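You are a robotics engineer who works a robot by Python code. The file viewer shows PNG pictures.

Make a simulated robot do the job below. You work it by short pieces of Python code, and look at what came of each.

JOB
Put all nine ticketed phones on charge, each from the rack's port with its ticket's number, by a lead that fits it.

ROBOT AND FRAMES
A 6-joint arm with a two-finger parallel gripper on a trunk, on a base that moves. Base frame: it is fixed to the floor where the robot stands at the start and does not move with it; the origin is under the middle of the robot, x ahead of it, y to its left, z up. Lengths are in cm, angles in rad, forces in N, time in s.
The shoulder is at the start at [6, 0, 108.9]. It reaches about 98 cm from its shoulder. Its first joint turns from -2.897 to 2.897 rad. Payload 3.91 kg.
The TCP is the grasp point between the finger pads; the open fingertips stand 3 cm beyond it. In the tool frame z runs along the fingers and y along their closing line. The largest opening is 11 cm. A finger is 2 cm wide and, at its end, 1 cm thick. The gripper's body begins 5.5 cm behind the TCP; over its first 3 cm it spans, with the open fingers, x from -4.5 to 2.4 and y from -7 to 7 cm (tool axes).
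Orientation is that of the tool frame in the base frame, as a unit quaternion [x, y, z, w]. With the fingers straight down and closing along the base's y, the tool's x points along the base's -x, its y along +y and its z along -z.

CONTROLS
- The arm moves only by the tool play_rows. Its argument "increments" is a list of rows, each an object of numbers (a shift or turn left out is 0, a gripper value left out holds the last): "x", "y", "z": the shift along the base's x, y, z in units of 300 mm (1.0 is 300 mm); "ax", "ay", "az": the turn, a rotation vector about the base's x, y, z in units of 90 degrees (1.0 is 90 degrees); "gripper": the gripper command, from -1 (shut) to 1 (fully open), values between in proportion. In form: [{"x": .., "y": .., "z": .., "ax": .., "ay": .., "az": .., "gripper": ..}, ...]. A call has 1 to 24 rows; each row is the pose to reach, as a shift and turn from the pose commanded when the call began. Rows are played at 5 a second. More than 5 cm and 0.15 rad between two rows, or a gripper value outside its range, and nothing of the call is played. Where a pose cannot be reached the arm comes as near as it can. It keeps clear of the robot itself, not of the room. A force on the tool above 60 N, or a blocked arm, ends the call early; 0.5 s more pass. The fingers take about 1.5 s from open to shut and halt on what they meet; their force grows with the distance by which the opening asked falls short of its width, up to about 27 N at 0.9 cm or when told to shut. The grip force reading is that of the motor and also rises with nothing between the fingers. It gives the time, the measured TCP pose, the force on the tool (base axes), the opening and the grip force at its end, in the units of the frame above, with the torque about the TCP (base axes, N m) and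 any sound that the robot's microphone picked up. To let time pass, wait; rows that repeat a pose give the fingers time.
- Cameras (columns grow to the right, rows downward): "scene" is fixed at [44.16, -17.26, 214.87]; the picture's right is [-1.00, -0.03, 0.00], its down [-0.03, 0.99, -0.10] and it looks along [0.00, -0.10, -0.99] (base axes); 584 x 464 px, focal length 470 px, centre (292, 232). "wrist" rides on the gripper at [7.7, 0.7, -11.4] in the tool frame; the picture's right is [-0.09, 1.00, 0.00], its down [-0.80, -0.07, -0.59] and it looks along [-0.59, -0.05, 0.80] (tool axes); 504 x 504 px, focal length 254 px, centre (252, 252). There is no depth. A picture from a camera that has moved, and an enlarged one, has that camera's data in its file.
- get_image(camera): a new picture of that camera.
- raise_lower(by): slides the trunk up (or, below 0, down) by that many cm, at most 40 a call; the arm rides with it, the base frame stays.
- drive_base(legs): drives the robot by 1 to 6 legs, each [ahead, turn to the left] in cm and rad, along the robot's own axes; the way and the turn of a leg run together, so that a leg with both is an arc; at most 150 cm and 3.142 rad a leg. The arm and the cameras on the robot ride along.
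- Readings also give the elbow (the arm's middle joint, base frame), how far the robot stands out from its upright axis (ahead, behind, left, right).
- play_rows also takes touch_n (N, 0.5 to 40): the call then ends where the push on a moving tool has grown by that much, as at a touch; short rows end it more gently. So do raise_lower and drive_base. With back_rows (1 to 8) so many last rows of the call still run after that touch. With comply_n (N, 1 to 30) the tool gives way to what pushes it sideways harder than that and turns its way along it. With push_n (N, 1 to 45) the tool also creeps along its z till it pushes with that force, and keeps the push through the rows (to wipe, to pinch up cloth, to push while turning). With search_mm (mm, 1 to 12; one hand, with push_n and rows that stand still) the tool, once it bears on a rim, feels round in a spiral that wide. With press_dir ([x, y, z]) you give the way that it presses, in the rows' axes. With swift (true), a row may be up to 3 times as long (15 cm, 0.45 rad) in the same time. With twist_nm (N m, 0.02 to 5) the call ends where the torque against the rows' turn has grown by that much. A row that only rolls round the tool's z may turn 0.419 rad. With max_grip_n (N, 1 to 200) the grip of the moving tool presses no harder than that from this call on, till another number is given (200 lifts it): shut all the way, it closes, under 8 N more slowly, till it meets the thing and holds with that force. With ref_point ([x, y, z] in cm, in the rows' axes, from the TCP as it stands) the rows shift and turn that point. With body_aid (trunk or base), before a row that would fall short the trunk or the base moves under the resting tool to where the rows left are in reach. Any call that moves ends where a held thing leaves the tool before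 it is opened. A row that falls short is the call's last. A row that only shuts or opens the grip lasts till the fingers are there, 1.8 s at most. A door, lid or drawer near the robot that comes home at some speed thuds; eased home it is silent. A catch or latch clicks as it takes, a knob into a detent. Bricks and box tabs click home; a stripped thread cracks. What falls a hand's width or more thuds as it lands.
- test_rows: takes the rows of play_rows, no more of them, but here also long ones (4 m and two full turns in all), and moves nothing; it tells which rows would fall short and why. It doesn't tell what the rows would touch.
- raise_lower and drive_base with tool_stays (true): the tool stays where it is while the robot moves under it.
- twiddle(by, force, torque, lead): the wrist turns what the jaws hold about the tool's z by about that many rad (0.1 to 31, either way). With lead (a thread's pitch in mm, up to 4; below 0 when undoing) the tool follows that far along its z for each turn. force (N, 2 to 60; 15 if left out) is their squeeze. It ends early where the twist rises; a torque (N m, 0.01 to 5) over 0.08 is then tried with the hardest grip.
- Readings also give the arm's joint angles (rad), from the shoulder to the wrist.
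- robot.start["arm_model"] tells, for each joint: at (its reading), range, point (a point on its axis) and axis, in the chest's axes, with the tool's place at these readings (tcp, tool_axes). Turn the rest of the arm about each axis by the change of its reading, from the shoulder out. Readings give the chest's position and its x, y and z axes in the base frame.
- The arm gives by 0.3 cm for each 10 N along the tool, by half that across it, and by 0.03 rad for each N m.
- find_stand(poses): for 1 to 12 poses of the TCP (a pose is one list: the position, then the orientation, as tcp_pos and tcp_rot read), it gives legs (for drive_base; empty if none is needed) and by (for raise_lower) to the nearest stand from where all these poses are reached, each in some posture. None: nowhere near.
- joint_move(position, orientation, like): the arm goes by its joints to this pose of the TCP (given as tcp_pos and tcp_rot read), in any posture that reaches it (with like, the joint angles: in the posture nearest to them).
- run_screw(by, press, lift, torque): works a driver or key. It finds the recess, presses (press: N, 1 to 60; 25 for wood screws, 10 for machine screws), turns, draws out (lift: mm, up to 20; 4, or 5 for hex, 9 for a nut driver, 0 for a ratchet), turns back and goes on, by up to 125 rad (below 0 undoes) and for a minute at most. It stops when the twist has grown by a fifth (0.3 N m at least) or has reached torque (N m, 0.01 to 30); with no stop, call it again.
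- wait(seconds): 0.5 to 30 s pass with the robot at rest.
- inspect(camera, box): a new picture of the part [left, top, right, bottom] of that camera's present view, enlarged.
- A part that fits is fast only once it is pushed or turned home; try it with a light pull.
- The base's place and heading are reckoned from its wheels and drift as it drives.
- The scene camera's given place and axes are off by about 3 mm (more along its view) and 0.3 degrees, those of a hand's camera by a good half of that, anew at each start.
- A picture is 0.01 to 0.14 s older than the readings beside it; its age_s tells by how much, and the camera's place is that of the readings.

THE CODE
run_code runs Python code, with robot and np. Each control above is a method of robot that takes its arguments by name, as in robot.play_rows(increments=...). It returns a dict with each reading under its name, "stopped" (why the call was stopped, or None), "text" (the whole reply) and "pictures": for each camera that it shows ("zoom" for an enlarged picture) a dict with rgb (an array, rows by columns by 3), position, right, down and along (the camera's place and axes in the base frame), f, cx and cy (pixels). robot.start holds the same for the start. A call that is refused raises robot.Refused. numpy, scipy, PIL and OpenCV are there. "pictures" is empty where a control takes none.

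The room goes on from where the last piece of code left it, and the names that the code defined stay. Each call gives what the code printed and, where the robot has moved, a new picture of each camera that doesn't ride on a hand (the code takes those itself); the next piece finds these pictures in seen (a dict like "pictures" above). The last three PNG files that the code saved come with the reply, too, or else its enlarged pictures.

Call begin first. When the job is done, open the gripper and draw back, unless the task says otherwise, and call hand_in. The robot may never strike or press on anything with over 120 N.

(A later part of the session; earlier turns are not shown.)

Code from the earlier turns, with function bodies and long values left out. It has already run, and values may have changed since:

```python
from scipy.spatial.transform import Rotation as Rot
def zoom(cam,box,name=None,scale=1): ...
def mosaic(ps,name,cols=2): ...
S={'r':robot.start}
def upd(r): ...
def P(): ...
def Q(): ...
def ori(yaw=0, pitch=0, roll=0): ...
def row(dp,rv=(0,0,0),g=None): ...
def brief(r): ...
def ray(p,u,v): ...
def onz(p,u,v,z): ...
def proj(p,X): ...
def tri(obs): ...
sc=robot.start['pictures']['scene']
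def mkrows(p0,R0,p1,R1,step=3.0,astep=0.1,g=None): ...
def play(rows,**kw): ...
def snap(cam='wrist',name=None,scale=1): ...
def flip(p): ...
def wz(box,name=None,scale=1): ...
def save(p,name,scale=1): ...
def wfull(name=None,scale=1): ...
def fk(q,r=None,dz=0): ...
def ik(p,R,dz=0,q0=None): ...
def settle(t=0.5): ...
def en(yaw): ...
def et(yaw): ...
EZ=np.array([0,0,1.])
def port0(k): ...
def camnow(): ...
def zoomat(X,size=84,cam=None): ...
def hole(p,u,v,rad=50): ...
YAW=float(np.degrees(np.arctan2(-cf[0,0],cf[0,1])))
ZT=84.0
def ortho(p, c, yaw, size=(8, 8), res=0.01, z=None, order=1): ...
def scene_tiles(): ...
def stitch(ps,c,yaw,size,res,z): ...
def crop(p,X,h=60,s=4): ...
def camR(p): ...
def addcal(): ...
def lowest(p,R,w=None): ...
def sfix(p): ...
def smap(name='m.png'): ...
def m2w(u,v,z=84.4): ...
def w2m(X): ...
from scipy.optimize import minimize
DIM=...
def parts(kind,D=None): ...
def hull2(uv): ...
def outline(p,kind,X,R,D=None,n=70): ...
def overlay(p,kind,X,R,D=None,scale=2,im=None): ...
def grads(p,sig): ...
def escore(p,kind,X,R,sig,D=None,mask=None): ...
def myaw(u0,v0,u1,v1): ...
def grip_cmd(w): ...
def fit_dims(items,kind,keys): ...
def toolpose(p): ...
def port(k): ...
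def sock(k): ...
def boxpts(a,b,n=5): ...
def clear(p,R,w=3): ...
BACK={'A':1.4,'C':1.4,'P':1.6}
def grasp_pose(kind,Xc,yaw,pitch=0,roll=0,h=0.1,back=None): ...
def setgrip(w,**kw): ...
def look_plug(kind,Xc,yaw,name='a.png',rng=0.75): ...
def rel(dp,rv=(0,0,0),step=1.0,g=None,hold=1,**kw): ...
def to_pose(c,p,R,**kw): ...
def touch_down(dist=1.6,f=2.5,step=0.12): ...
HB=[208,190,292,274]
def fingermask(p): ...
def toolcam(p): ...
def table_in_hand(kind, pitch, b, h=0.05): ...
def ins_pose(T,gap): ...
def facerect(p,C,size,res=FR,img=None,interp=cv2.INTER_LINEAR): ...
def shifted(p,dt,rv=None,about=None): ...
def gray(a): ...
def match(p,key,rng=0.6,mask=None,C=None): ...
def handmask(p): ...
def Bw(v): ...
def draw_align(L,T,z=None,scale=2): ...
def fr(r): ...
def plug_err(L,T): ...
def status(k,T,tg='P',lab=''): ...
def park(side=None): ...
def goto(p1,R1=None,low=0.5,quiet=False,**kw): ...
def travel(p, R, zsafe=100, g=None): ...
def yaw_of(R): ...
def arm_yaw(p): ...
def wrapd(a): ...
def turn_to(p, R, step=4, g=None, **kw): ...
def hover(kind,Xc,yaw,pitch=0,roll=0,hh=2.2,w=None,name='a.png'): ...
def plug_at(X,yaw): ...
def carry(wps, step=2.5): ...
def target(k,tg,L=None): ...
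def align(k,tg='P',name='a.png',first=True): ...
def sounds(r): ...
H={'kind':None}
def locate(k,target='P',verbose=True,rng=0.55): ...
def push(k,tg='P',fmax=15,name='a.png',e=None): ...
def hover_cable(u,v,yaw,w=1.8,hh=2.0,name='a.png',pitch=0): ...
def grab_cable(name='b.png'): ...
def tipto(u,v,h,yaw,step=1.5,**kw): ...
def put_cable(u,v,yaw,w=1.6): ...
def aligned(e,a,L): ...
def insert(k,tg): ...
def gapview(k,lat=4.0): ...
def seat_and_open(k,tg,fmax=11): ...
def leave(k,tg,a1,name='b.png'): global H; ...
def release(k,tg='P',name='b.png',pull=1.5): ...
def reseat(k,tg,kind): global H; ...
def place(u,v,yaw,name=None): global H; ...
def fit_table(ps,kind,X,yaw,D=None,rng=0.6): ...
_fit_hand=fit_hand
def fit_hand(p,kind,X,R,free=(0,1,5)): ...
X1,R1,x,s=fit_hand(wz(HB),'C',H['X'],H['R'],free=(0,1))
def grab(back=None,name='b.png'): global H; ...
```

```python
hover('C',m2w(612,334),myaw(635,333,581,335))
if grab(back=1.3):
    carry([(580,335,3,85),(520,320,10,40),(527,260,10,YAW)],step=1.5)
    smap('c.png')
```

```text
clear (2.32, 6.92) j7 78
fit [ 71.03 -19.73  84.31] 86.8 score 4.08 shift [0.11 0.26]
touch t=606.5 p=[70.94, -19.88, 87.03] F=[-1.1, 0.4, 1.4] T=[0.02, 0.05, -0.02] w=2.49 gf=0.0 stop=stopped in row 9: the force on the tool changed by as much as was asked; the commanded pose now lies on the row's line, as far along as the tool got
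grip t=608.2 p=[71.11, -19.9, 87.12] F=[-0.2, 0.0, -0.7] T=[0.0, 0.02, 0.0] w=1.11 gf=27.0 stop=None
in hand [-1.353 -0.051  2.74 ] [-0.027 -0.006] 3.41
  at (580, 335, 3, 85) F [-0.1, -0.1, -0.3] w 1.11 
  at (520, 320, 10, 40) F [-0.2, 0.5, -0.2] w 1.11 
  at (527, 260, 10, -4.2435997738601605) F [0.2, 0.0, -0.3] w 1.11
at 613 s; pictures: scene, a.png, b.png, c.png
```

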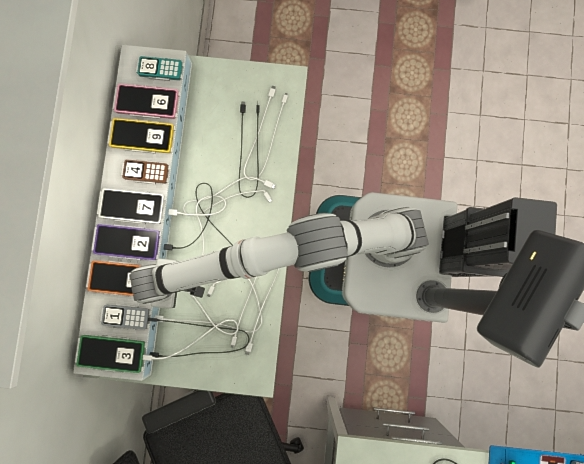

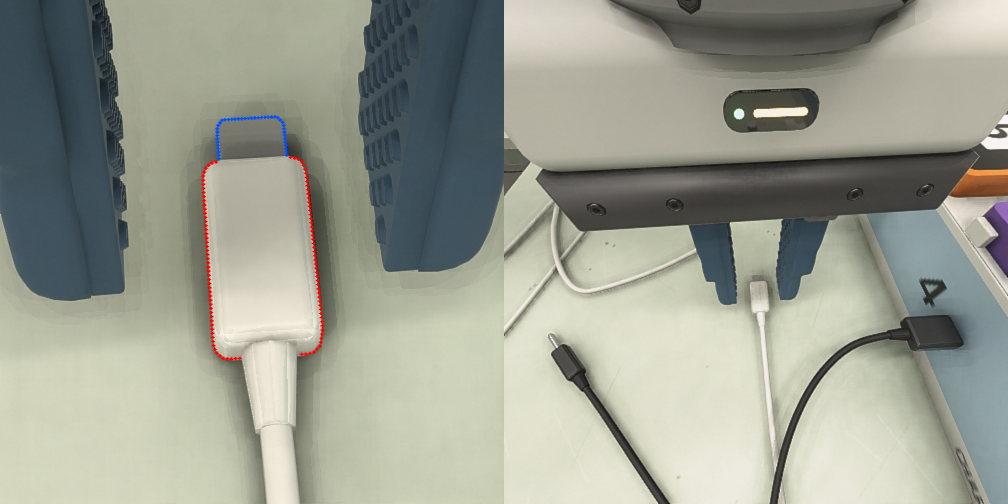

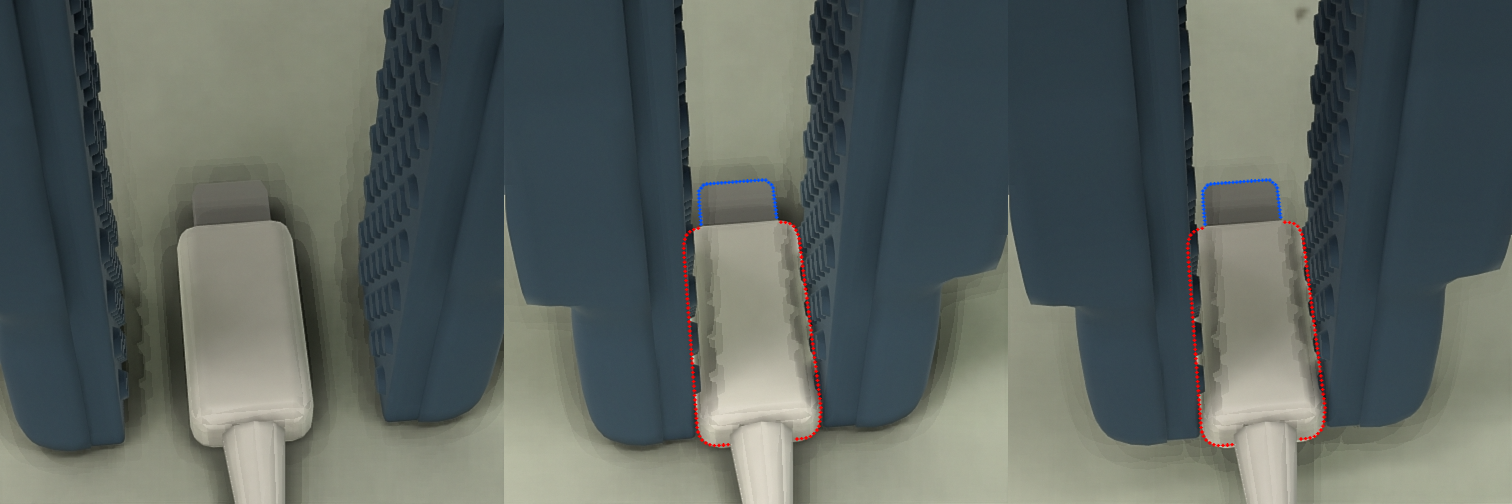

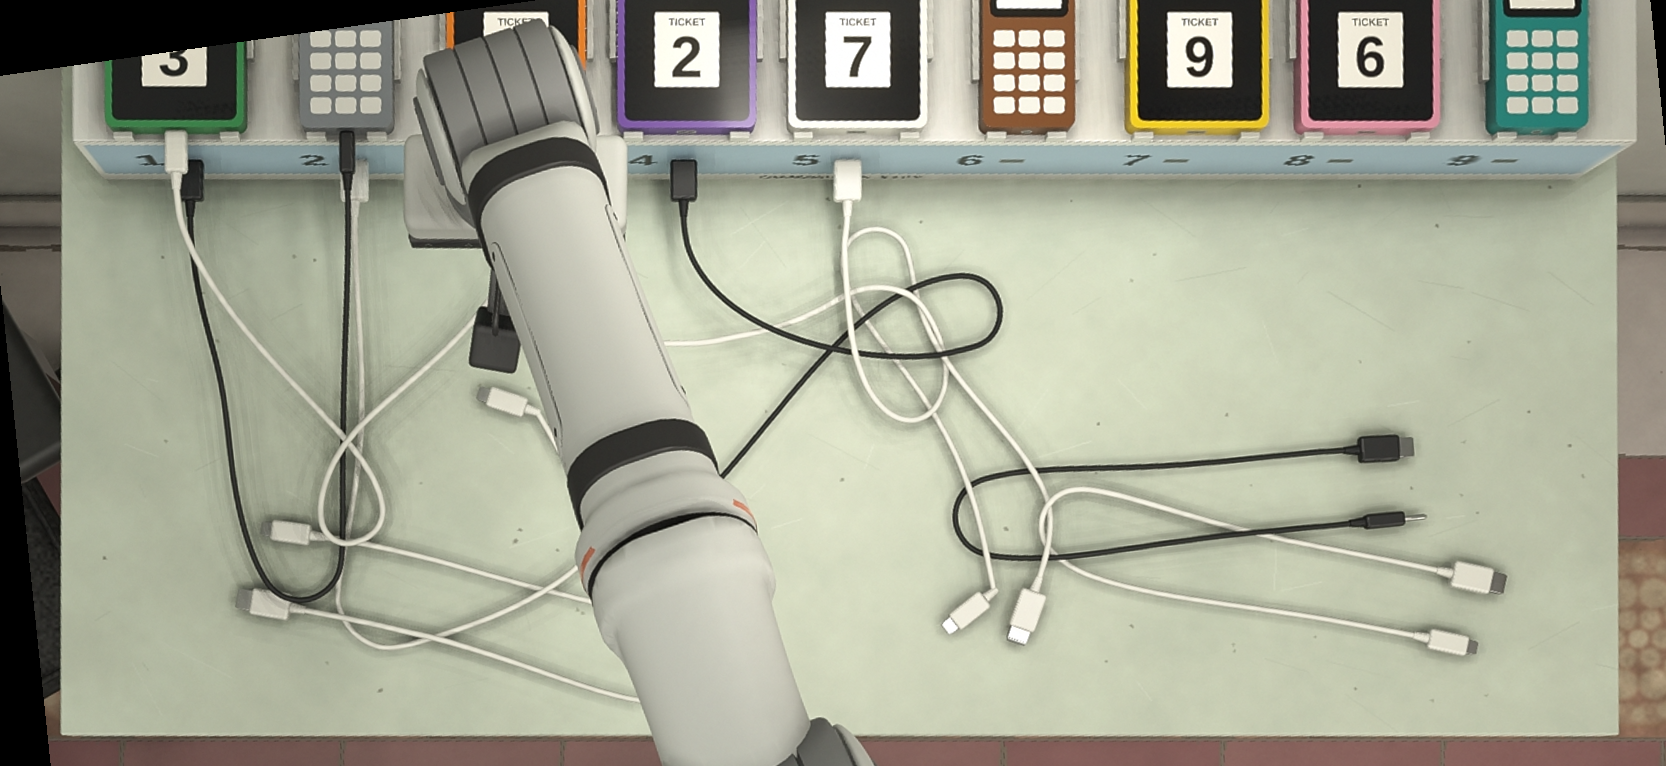

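```python
insert(3,'S')
```

```text
feats [('S3', 0.94), ('D4', 0.99), ('S4', 0.97), ('D5', 0.99)] res [ 0.2  0.1 -1.2  0.3  1.  -0.3  0.4 -0.3] corr [-0.13  0.07  0.17] [ 0.02 -0.01 -0.01]
   [-1.53  -0.    -0.012] [-0.09  0.18 -0.16] F [-0.2 -0.1 -0.2] 4
   [-0.347 -0.029  0.048] [-0.    0.2  -0.12] F [ 0.2 -0.4 -0.4] 5
   [-0.451  0.073  0.03 ] [-0.04  0.14 -0.14] F [ 0.1  0.  -0.4] 4
   [-0.311 -0.021 -0.015] [-0.04  0.22 -0.14] F [-0.2 -0.3 -0.1] 4
 push [0.131 0.05  0.039] [-0.09  0.36 -0.17] F [-3.6 -0.3  0.7] 4
 push [ 0.256 -0.004  0.041] [ 0.02  0.56 -0.07] F [-6.7  0.9 -0. ] 4
   >> heard: snap
 push [0.587 0.025 0.028] [-0.12  0.53 -0.16] F [-7.2 -0.9  2.1] 4
 push [0.707 0.027 0.039] [ 0.02  0.83 -0.1 ] F [-10.3   1.2   1.2] 4
 push [0.717 0.033 0.026] [-0.22  1.19 -0.18] F [-16.1  -1.8   0.7] 4
home 0.72
holds [0.678 0.019 0.035] F [ 1.6 -0.4  1.2]
  seated [0.709 0.02  0.033] [-13.    0.3   1.3]
  open at [-2.8 -0.1 -0.8]
at 648 s; pictures: scene, a.png, b.png, c.png
```

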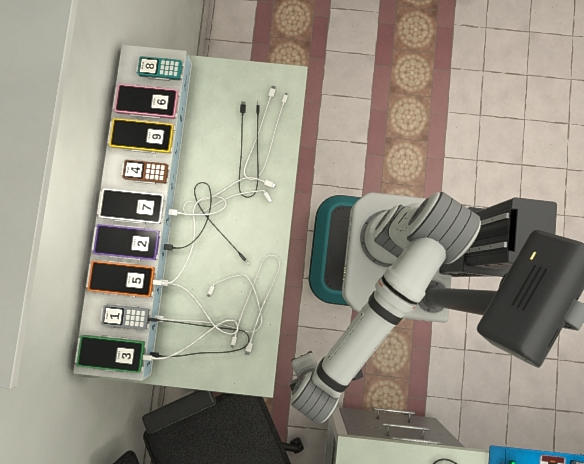

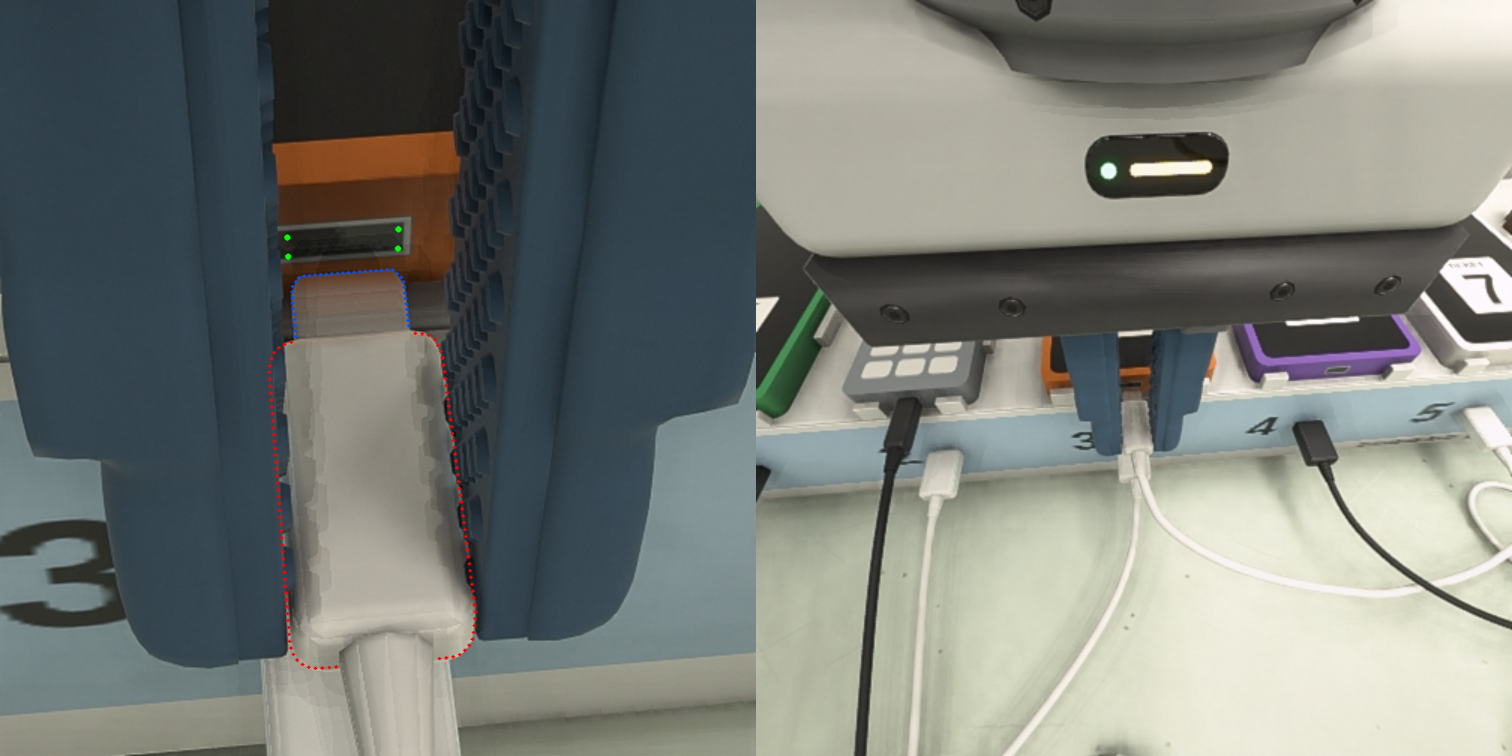

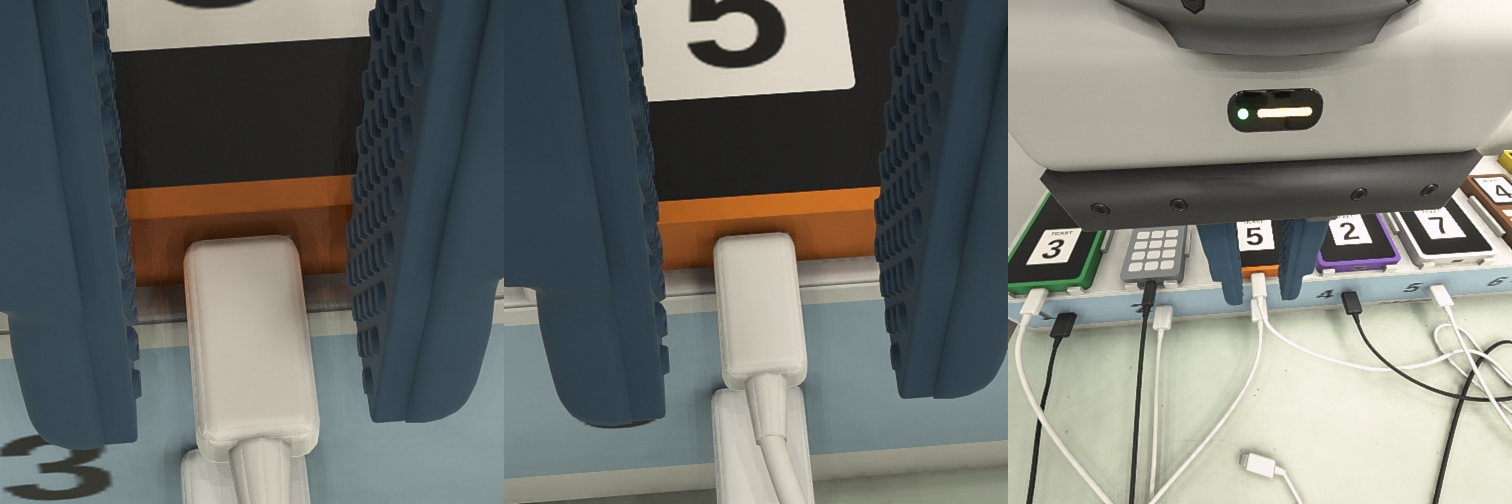

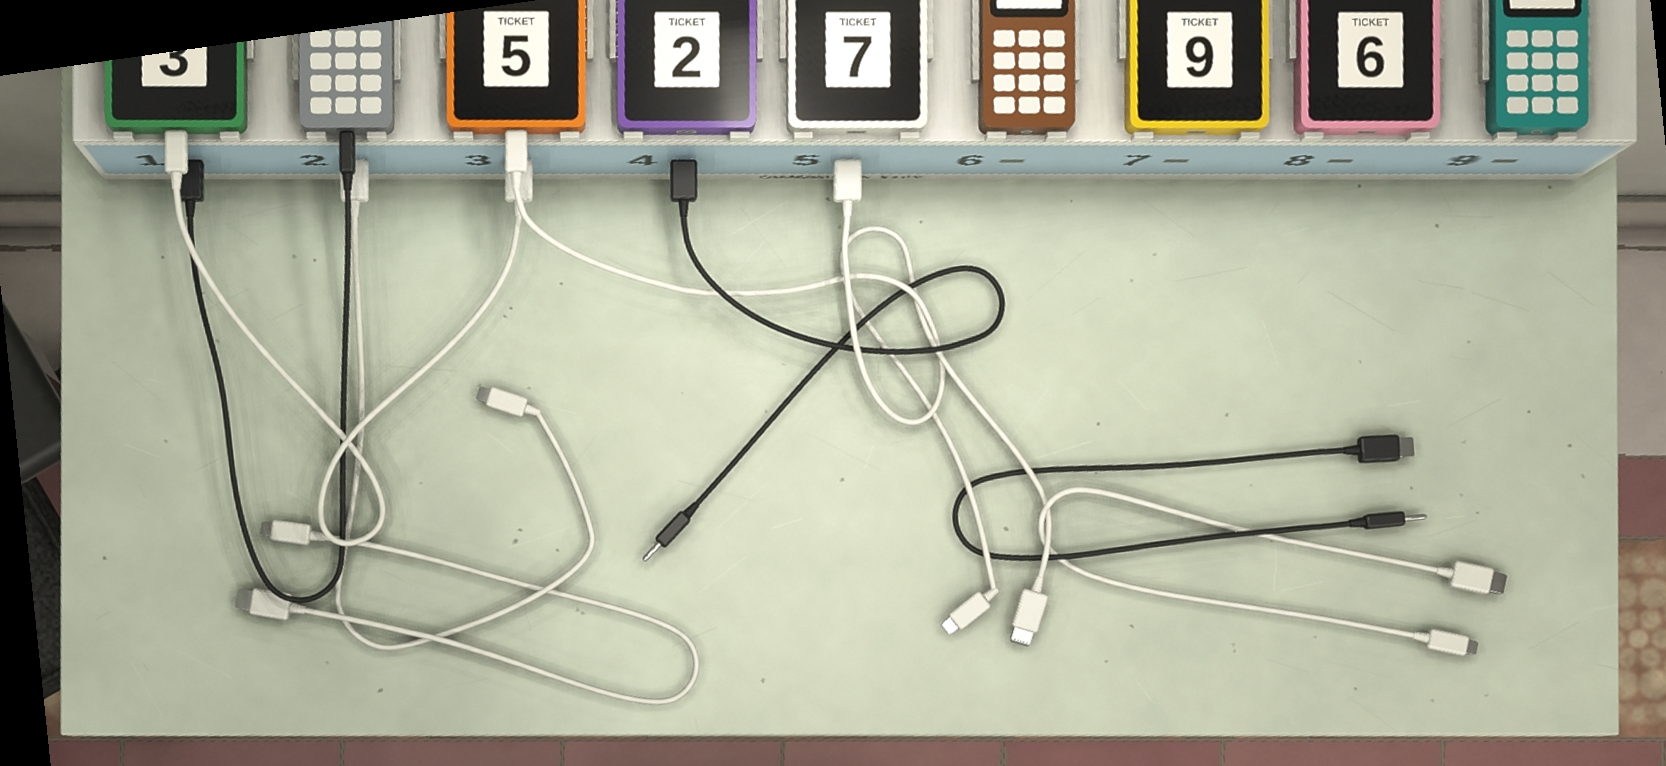

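```python
hover('C',m2w(507,402),myaw(527,408,480,393))
if grab(back=1.3):
    carry([(530,410,7,60),(650,350,12,15),(687,260,11,YAW)],step=2)
```

```text
clear (4.82, 10.92) j7 51
fit [ 67.46 -13.25  84.31] 67.3 score 3.95 shift [0.15 0.16]
touch t=656.1 p=[67.38, -13.27, 86.94] F=[0.2, -0.7, 1.1] T=[0.03, 0.06, 0.01] w=2.51 gf=0.1 stop=stopped in row 11: the force on the tool changed by as much as was asked; the commanded pose now lies on the row's line, as far along as the tool got
grip t=658.2 p=[67.4, -13.27, 86.99] F=[-0.1, -0.8, 0.4] T=[0.02, -0.03, 0.02] w=1.15 gf=27.1 stop=None
in hand [-1.238 -0.052  2.74 ] [-0.142 -0.007] 3.68
  at (530, 410, 7, 60) F [-0.3, -0.5, -0.1] w 1.15 
  at (650, 350, 12, 15) F [-0.1, 0.8, 0.5] w 1.15 
  at (687, 260, 11, -4.2435997738601605) F [0.5, -0.1, 0.0] w 1.15
at 663 s; pictures: scene, a.png, b.png
```

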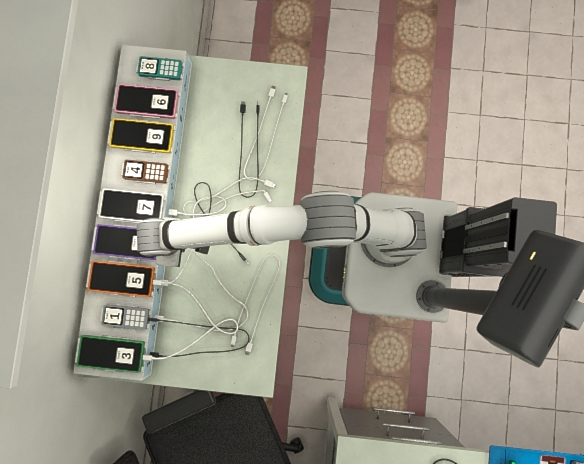

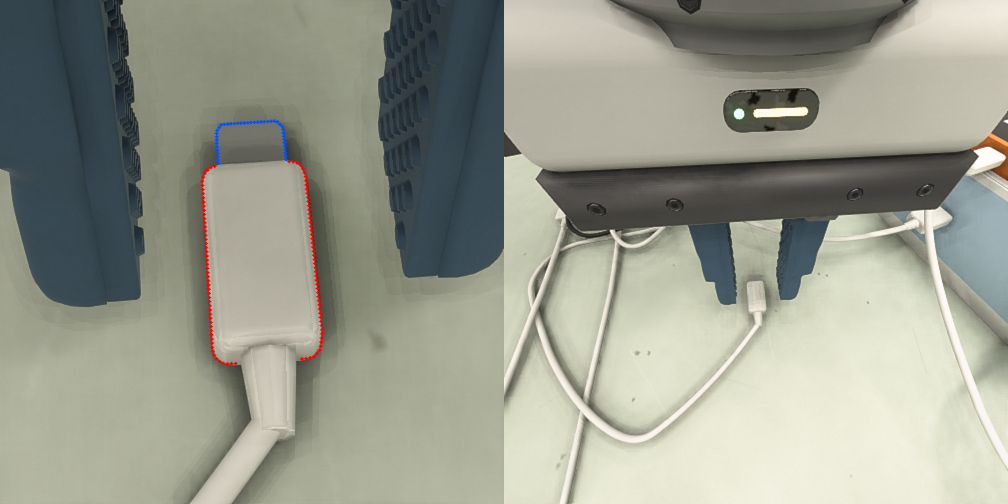

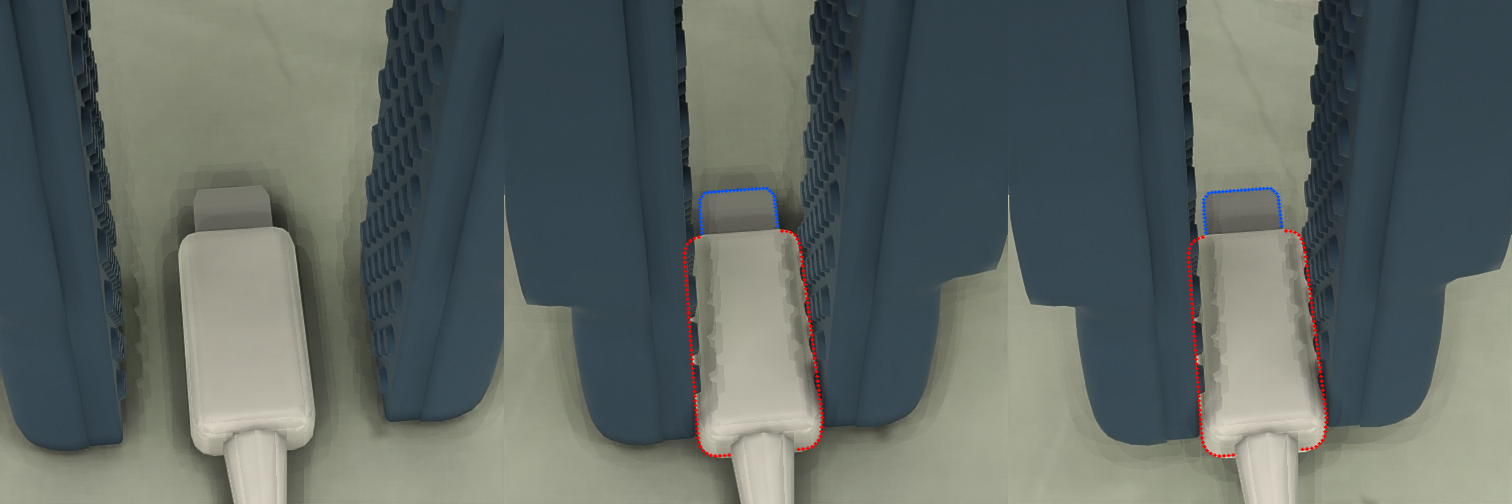

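```python
insert(4,'S')
```

```text
feats [('S4', 0.82), ('D5', 0.99), ('S5', 1.0), ('D6', 1.0)] res [11.  -0.3 -5.3  2.  -0.4 -1.6  2.3 -0.4] corr [ 0.11 -0.19 -0.14] [ 0.01  0.12 -0.06]
   [-1.191 -0.218 -0.119] [-0.11  0.34 -0.59] F [0.3 0.1 0.1] 4
   [-0.527  0.293  0.168] [ 0.31 -0.24  0.01] F [-0.1 -0.  -0.1] 3
   [-0.363 -0.023 -0.004] [ 0.37 -0.13  0.06] F [ 0.2 -0.6 -0.2] 4
 push [0.121 0.007 0.02 ] [ 0.53 -0.06  0.13] F [-2.8  1.  -0.1] 4
 push [0.284 0.039 0.02 ] [0.34 0.26 0.05] F [-7.1 -0.8 -1.3] 4
 push [ 0.418  0.016 -0.004] [0.4  0.48 0.06] F [-10.5   1.2   0.7] 4
   >> heard: snap
 push [0.712 0.01  0.017] [0.34 0.27 0.02] F [-7.9 -0.8 -1.2] 4
 push [0.73  0.007 0.001] [0.44 0.64 0.1 ] F [-14.2   0.9   0.8] 4
home 0.73
holds [ 0.648 -0.018  0.004] F [ 2.3 -1.3  0.2]
  seated [ 0.733 -0.    -0.008] [-13.2   0.3   1.4]
  open at [-0.8  0.1 -1.4]
at 698 s; pictures: scene, a.png, b.png, c.png
```

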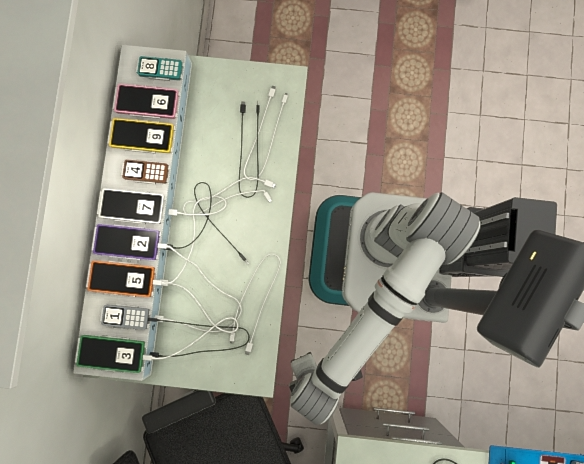

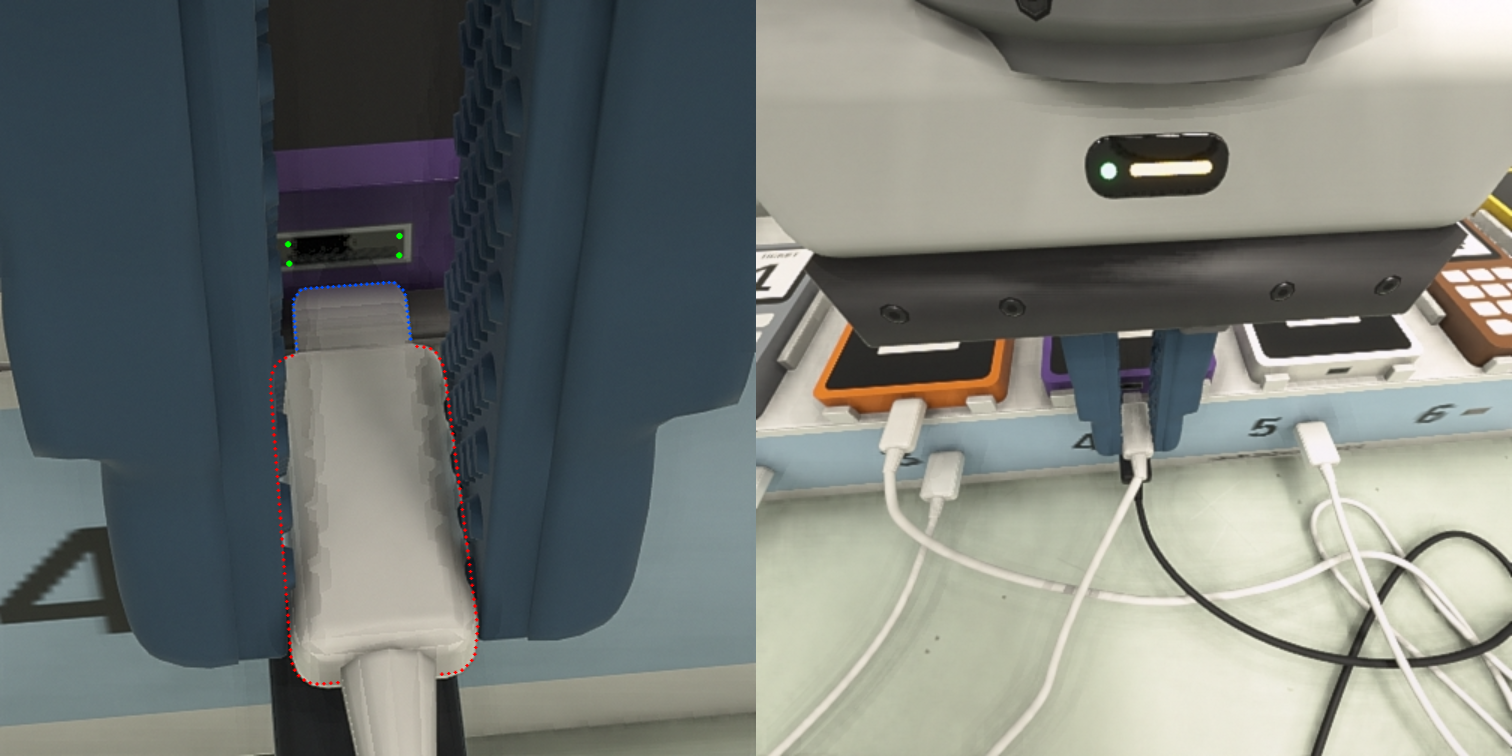

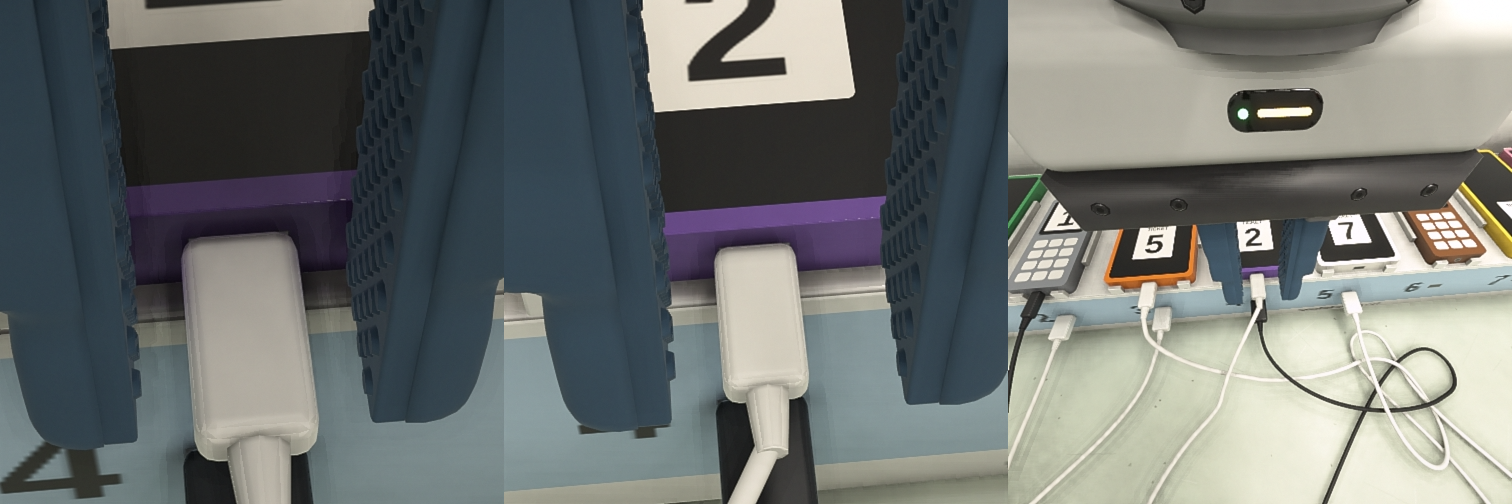

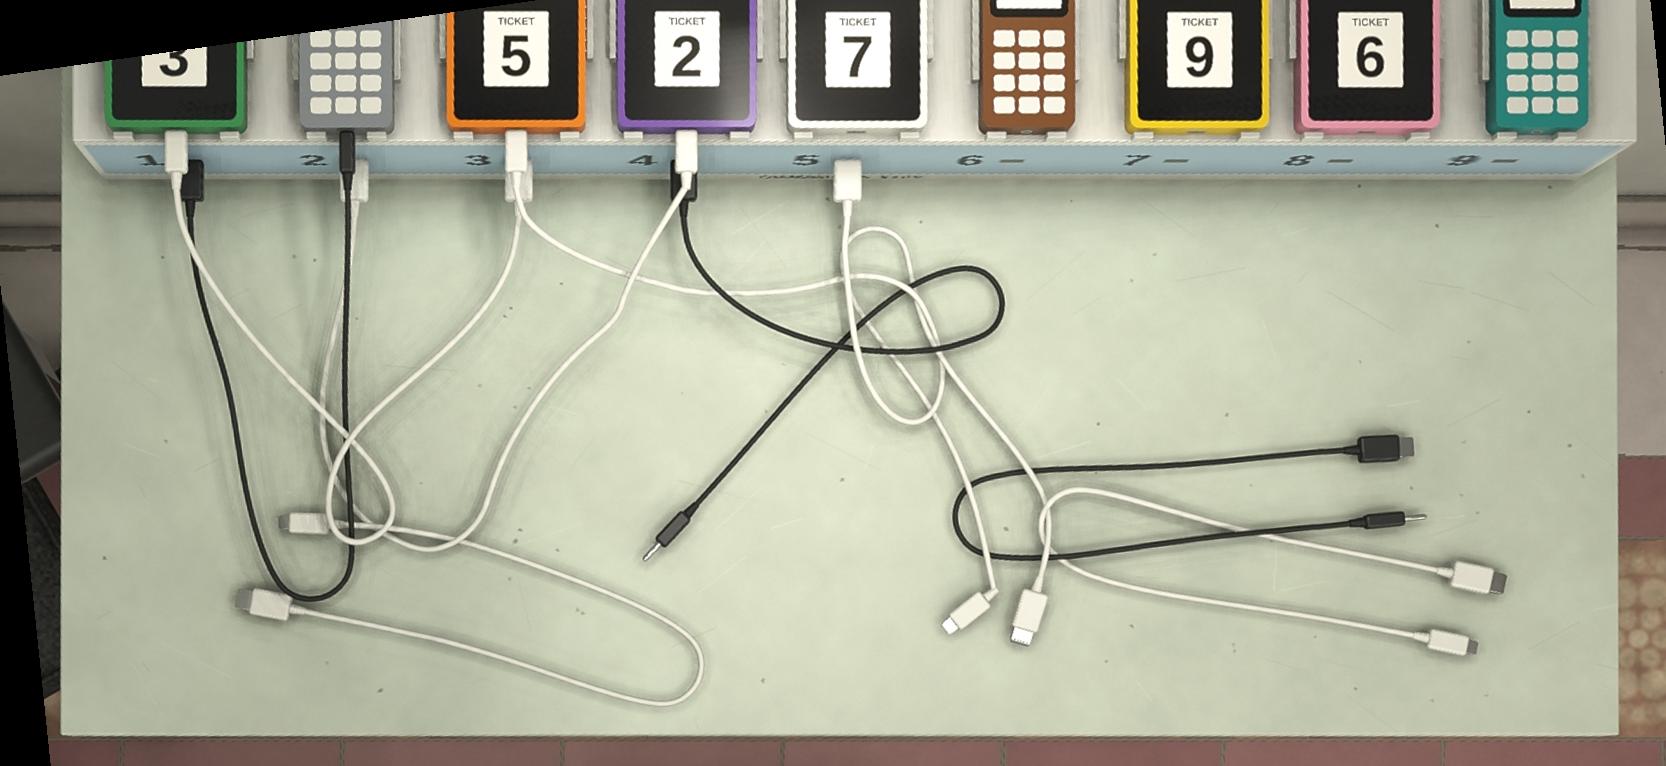

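```python
hover_cable(701,667,YAW)
grab_cable()
tipto(790,680,2.5,YAW-10,step=1.2,touch_n=4)
smap('c.png');
```

```text
clear (24.61, 28.45)
touch t=705.3 p=[50.69, -23.8, 87.0] F=[0.0, 0.7, 0.7] T=[0.01, -0.01, 0.01] w=1.81 gf=0.1 stop=stopped in row 9: the force on the tool changed by as much as was asked; the commanded pose now lies on the row's line, as far along as the tool got
dz -0.1
grip t=707.0 p=[50.69, -23.8, 87.0] F=[-0.3, -0.4, 0.7] T=[0.02, -0.03, 0.0] w=0.25 gf=26.9 stop=None
t=707.9 p=[50.7, -23.81, 88.57] F=[1.3, 0.1, -0.5] T=[0.02, 0.01, -0.05] w=0.25 gf=27.3 stop=None
  tip (790, 680, 2.5, -14.243599773860161) [0.3, 0.1, -0.2] 0.25
at 711 s; pictures: scene, a.png, b.png, c.png
```

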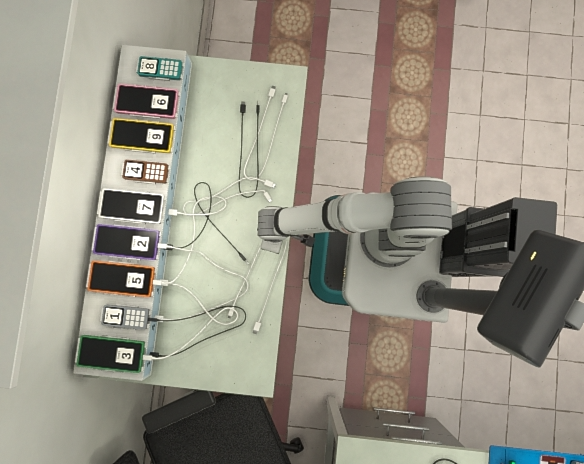

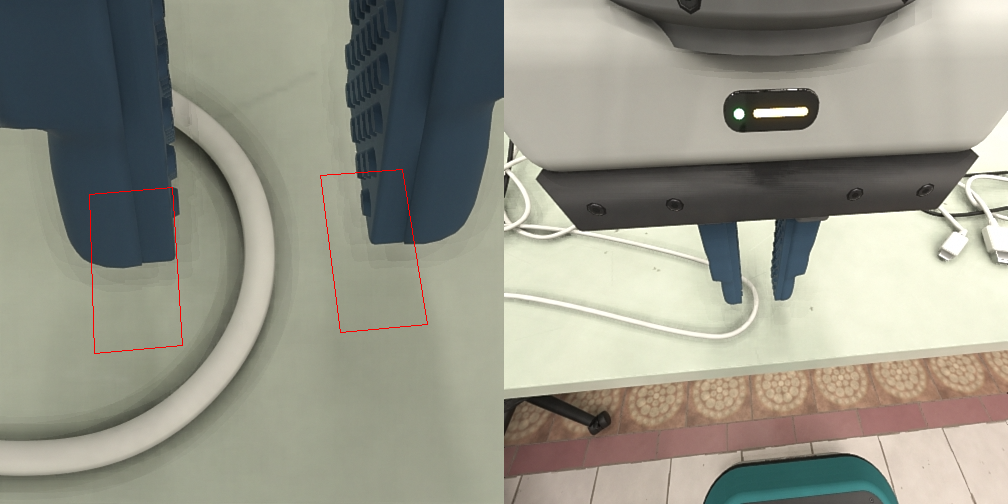

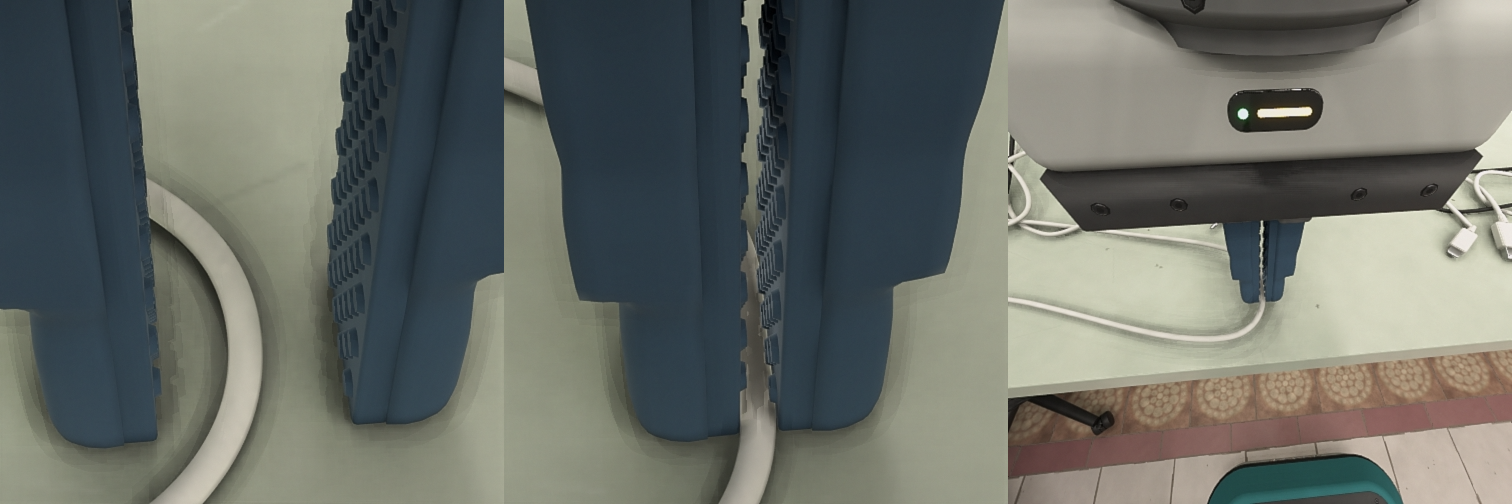

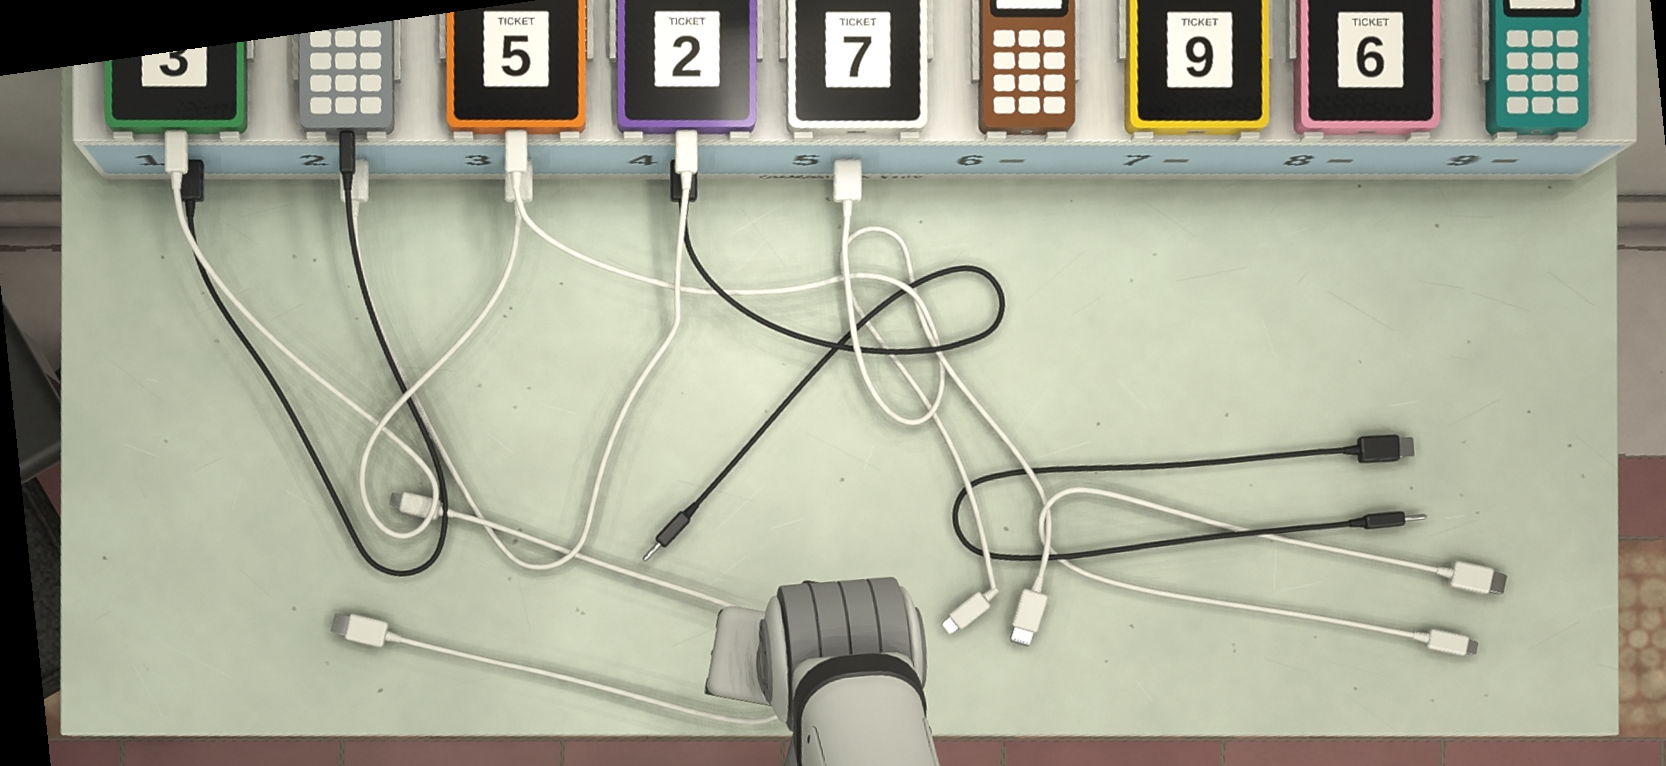

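```python
tipto(900,680,3,YAW-10,step=1.2,touch_n=3)
smap('b.png')
tipto(1020,670,3.5,YAW-8,step=1.2,touch_n=3)
smap('c.png');
```

```text
tip (900, 680, 3, -14.243599773860161) [-0.7, 0.8, 0.1] 0.25 
  tip (1020, 670, 3.5, -12.243599773860161) [0.4, 0.5, 0.6] 0.25
at 717 s; pictures: scene, b.png, c.png
```

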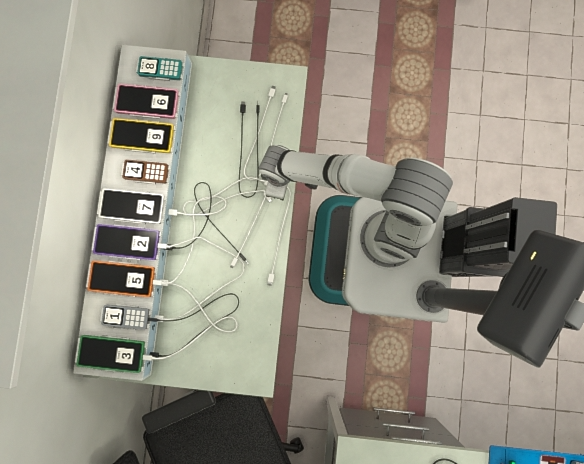

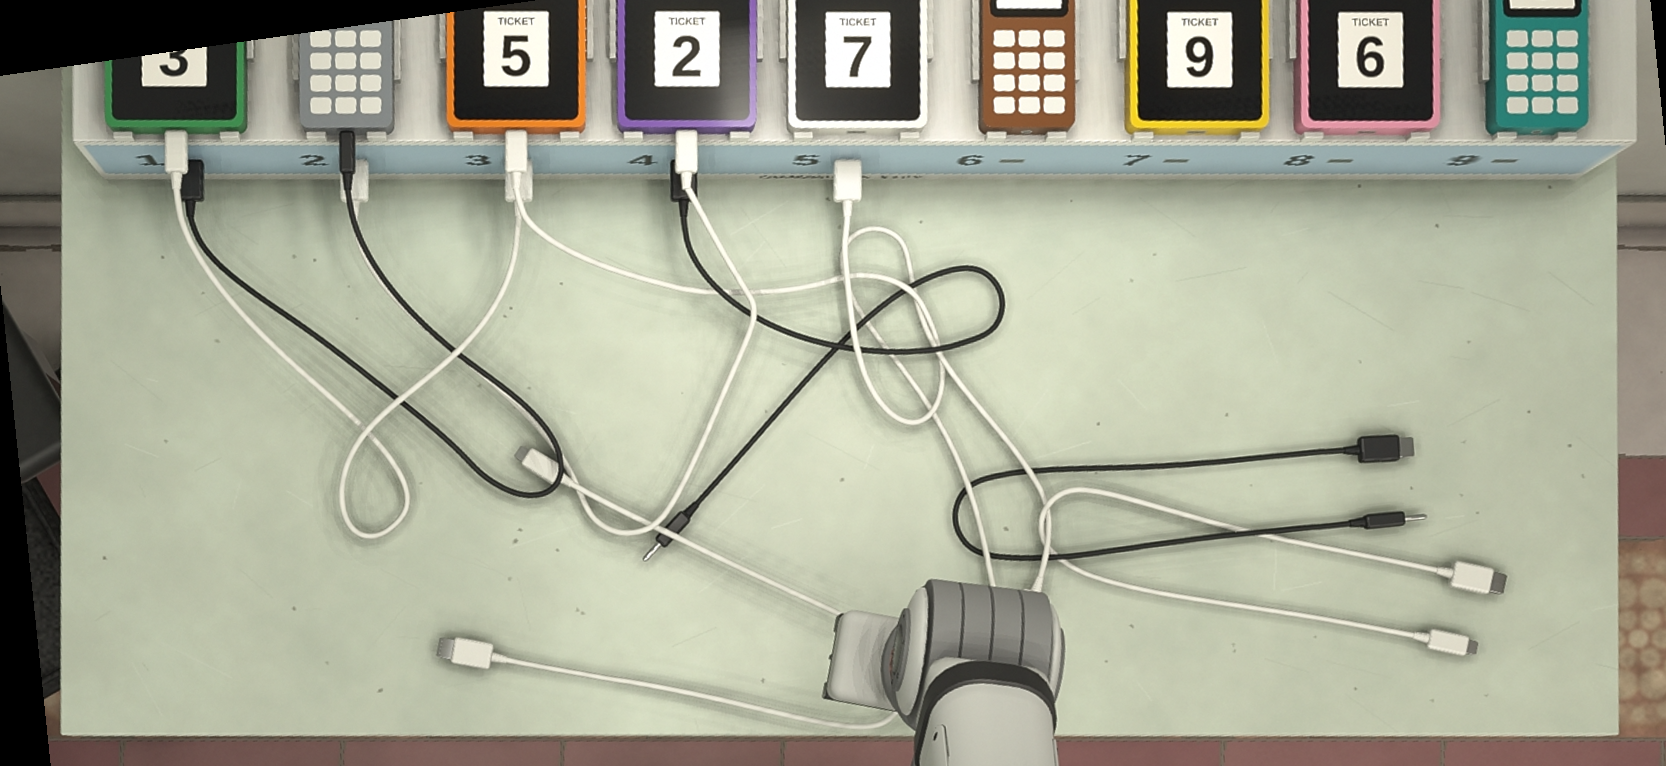

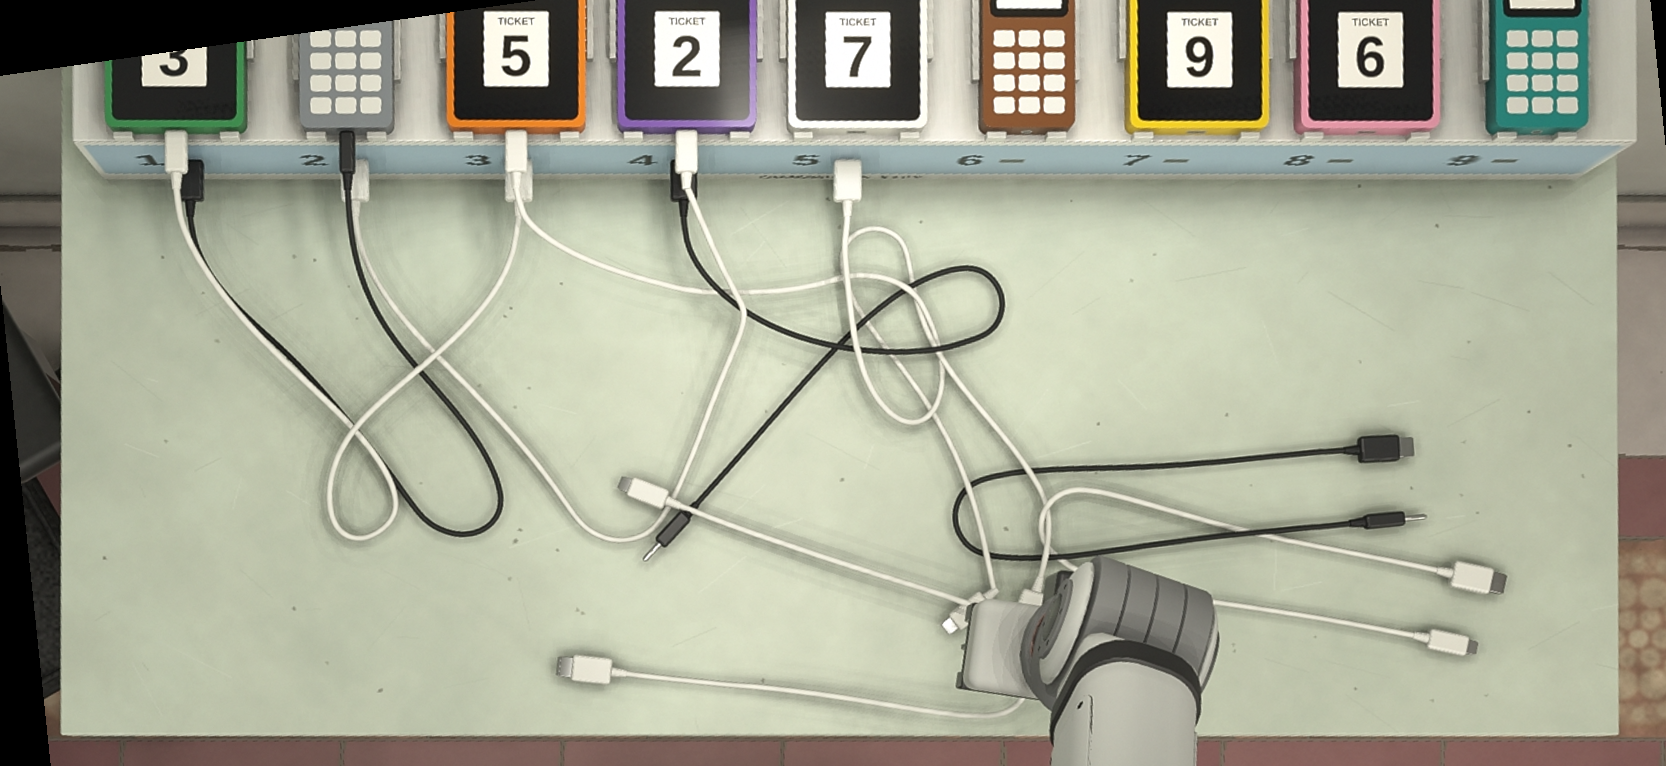

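```python
def szoom(u,v,size=8):
    X=m2w(u,v);c=sfix(seen['scene'] if 'scene' in seen else sc);a,b=proj(c,X)
    z=sfix(zoom('scene',[int(a-48),int(b-38),int(a+49),int(b+39)]))
    return ortho(z,X,YAW,(size*2,size*2),size*2/600,z=84.4)
a=szoom(670,510)
tipto(1140,675,3.5,YAW-5,step=1.2,touch_n=3)
b=szoom(700,520)
mosaic([a,b],'b.png');smap('c.png');
```

```text
tip (1140, 675, 3.5, -9.243599773860161) [0.8, -0.6, 0.2] 0.25
at 720 s; pictures: scene, b.png, c.png
```

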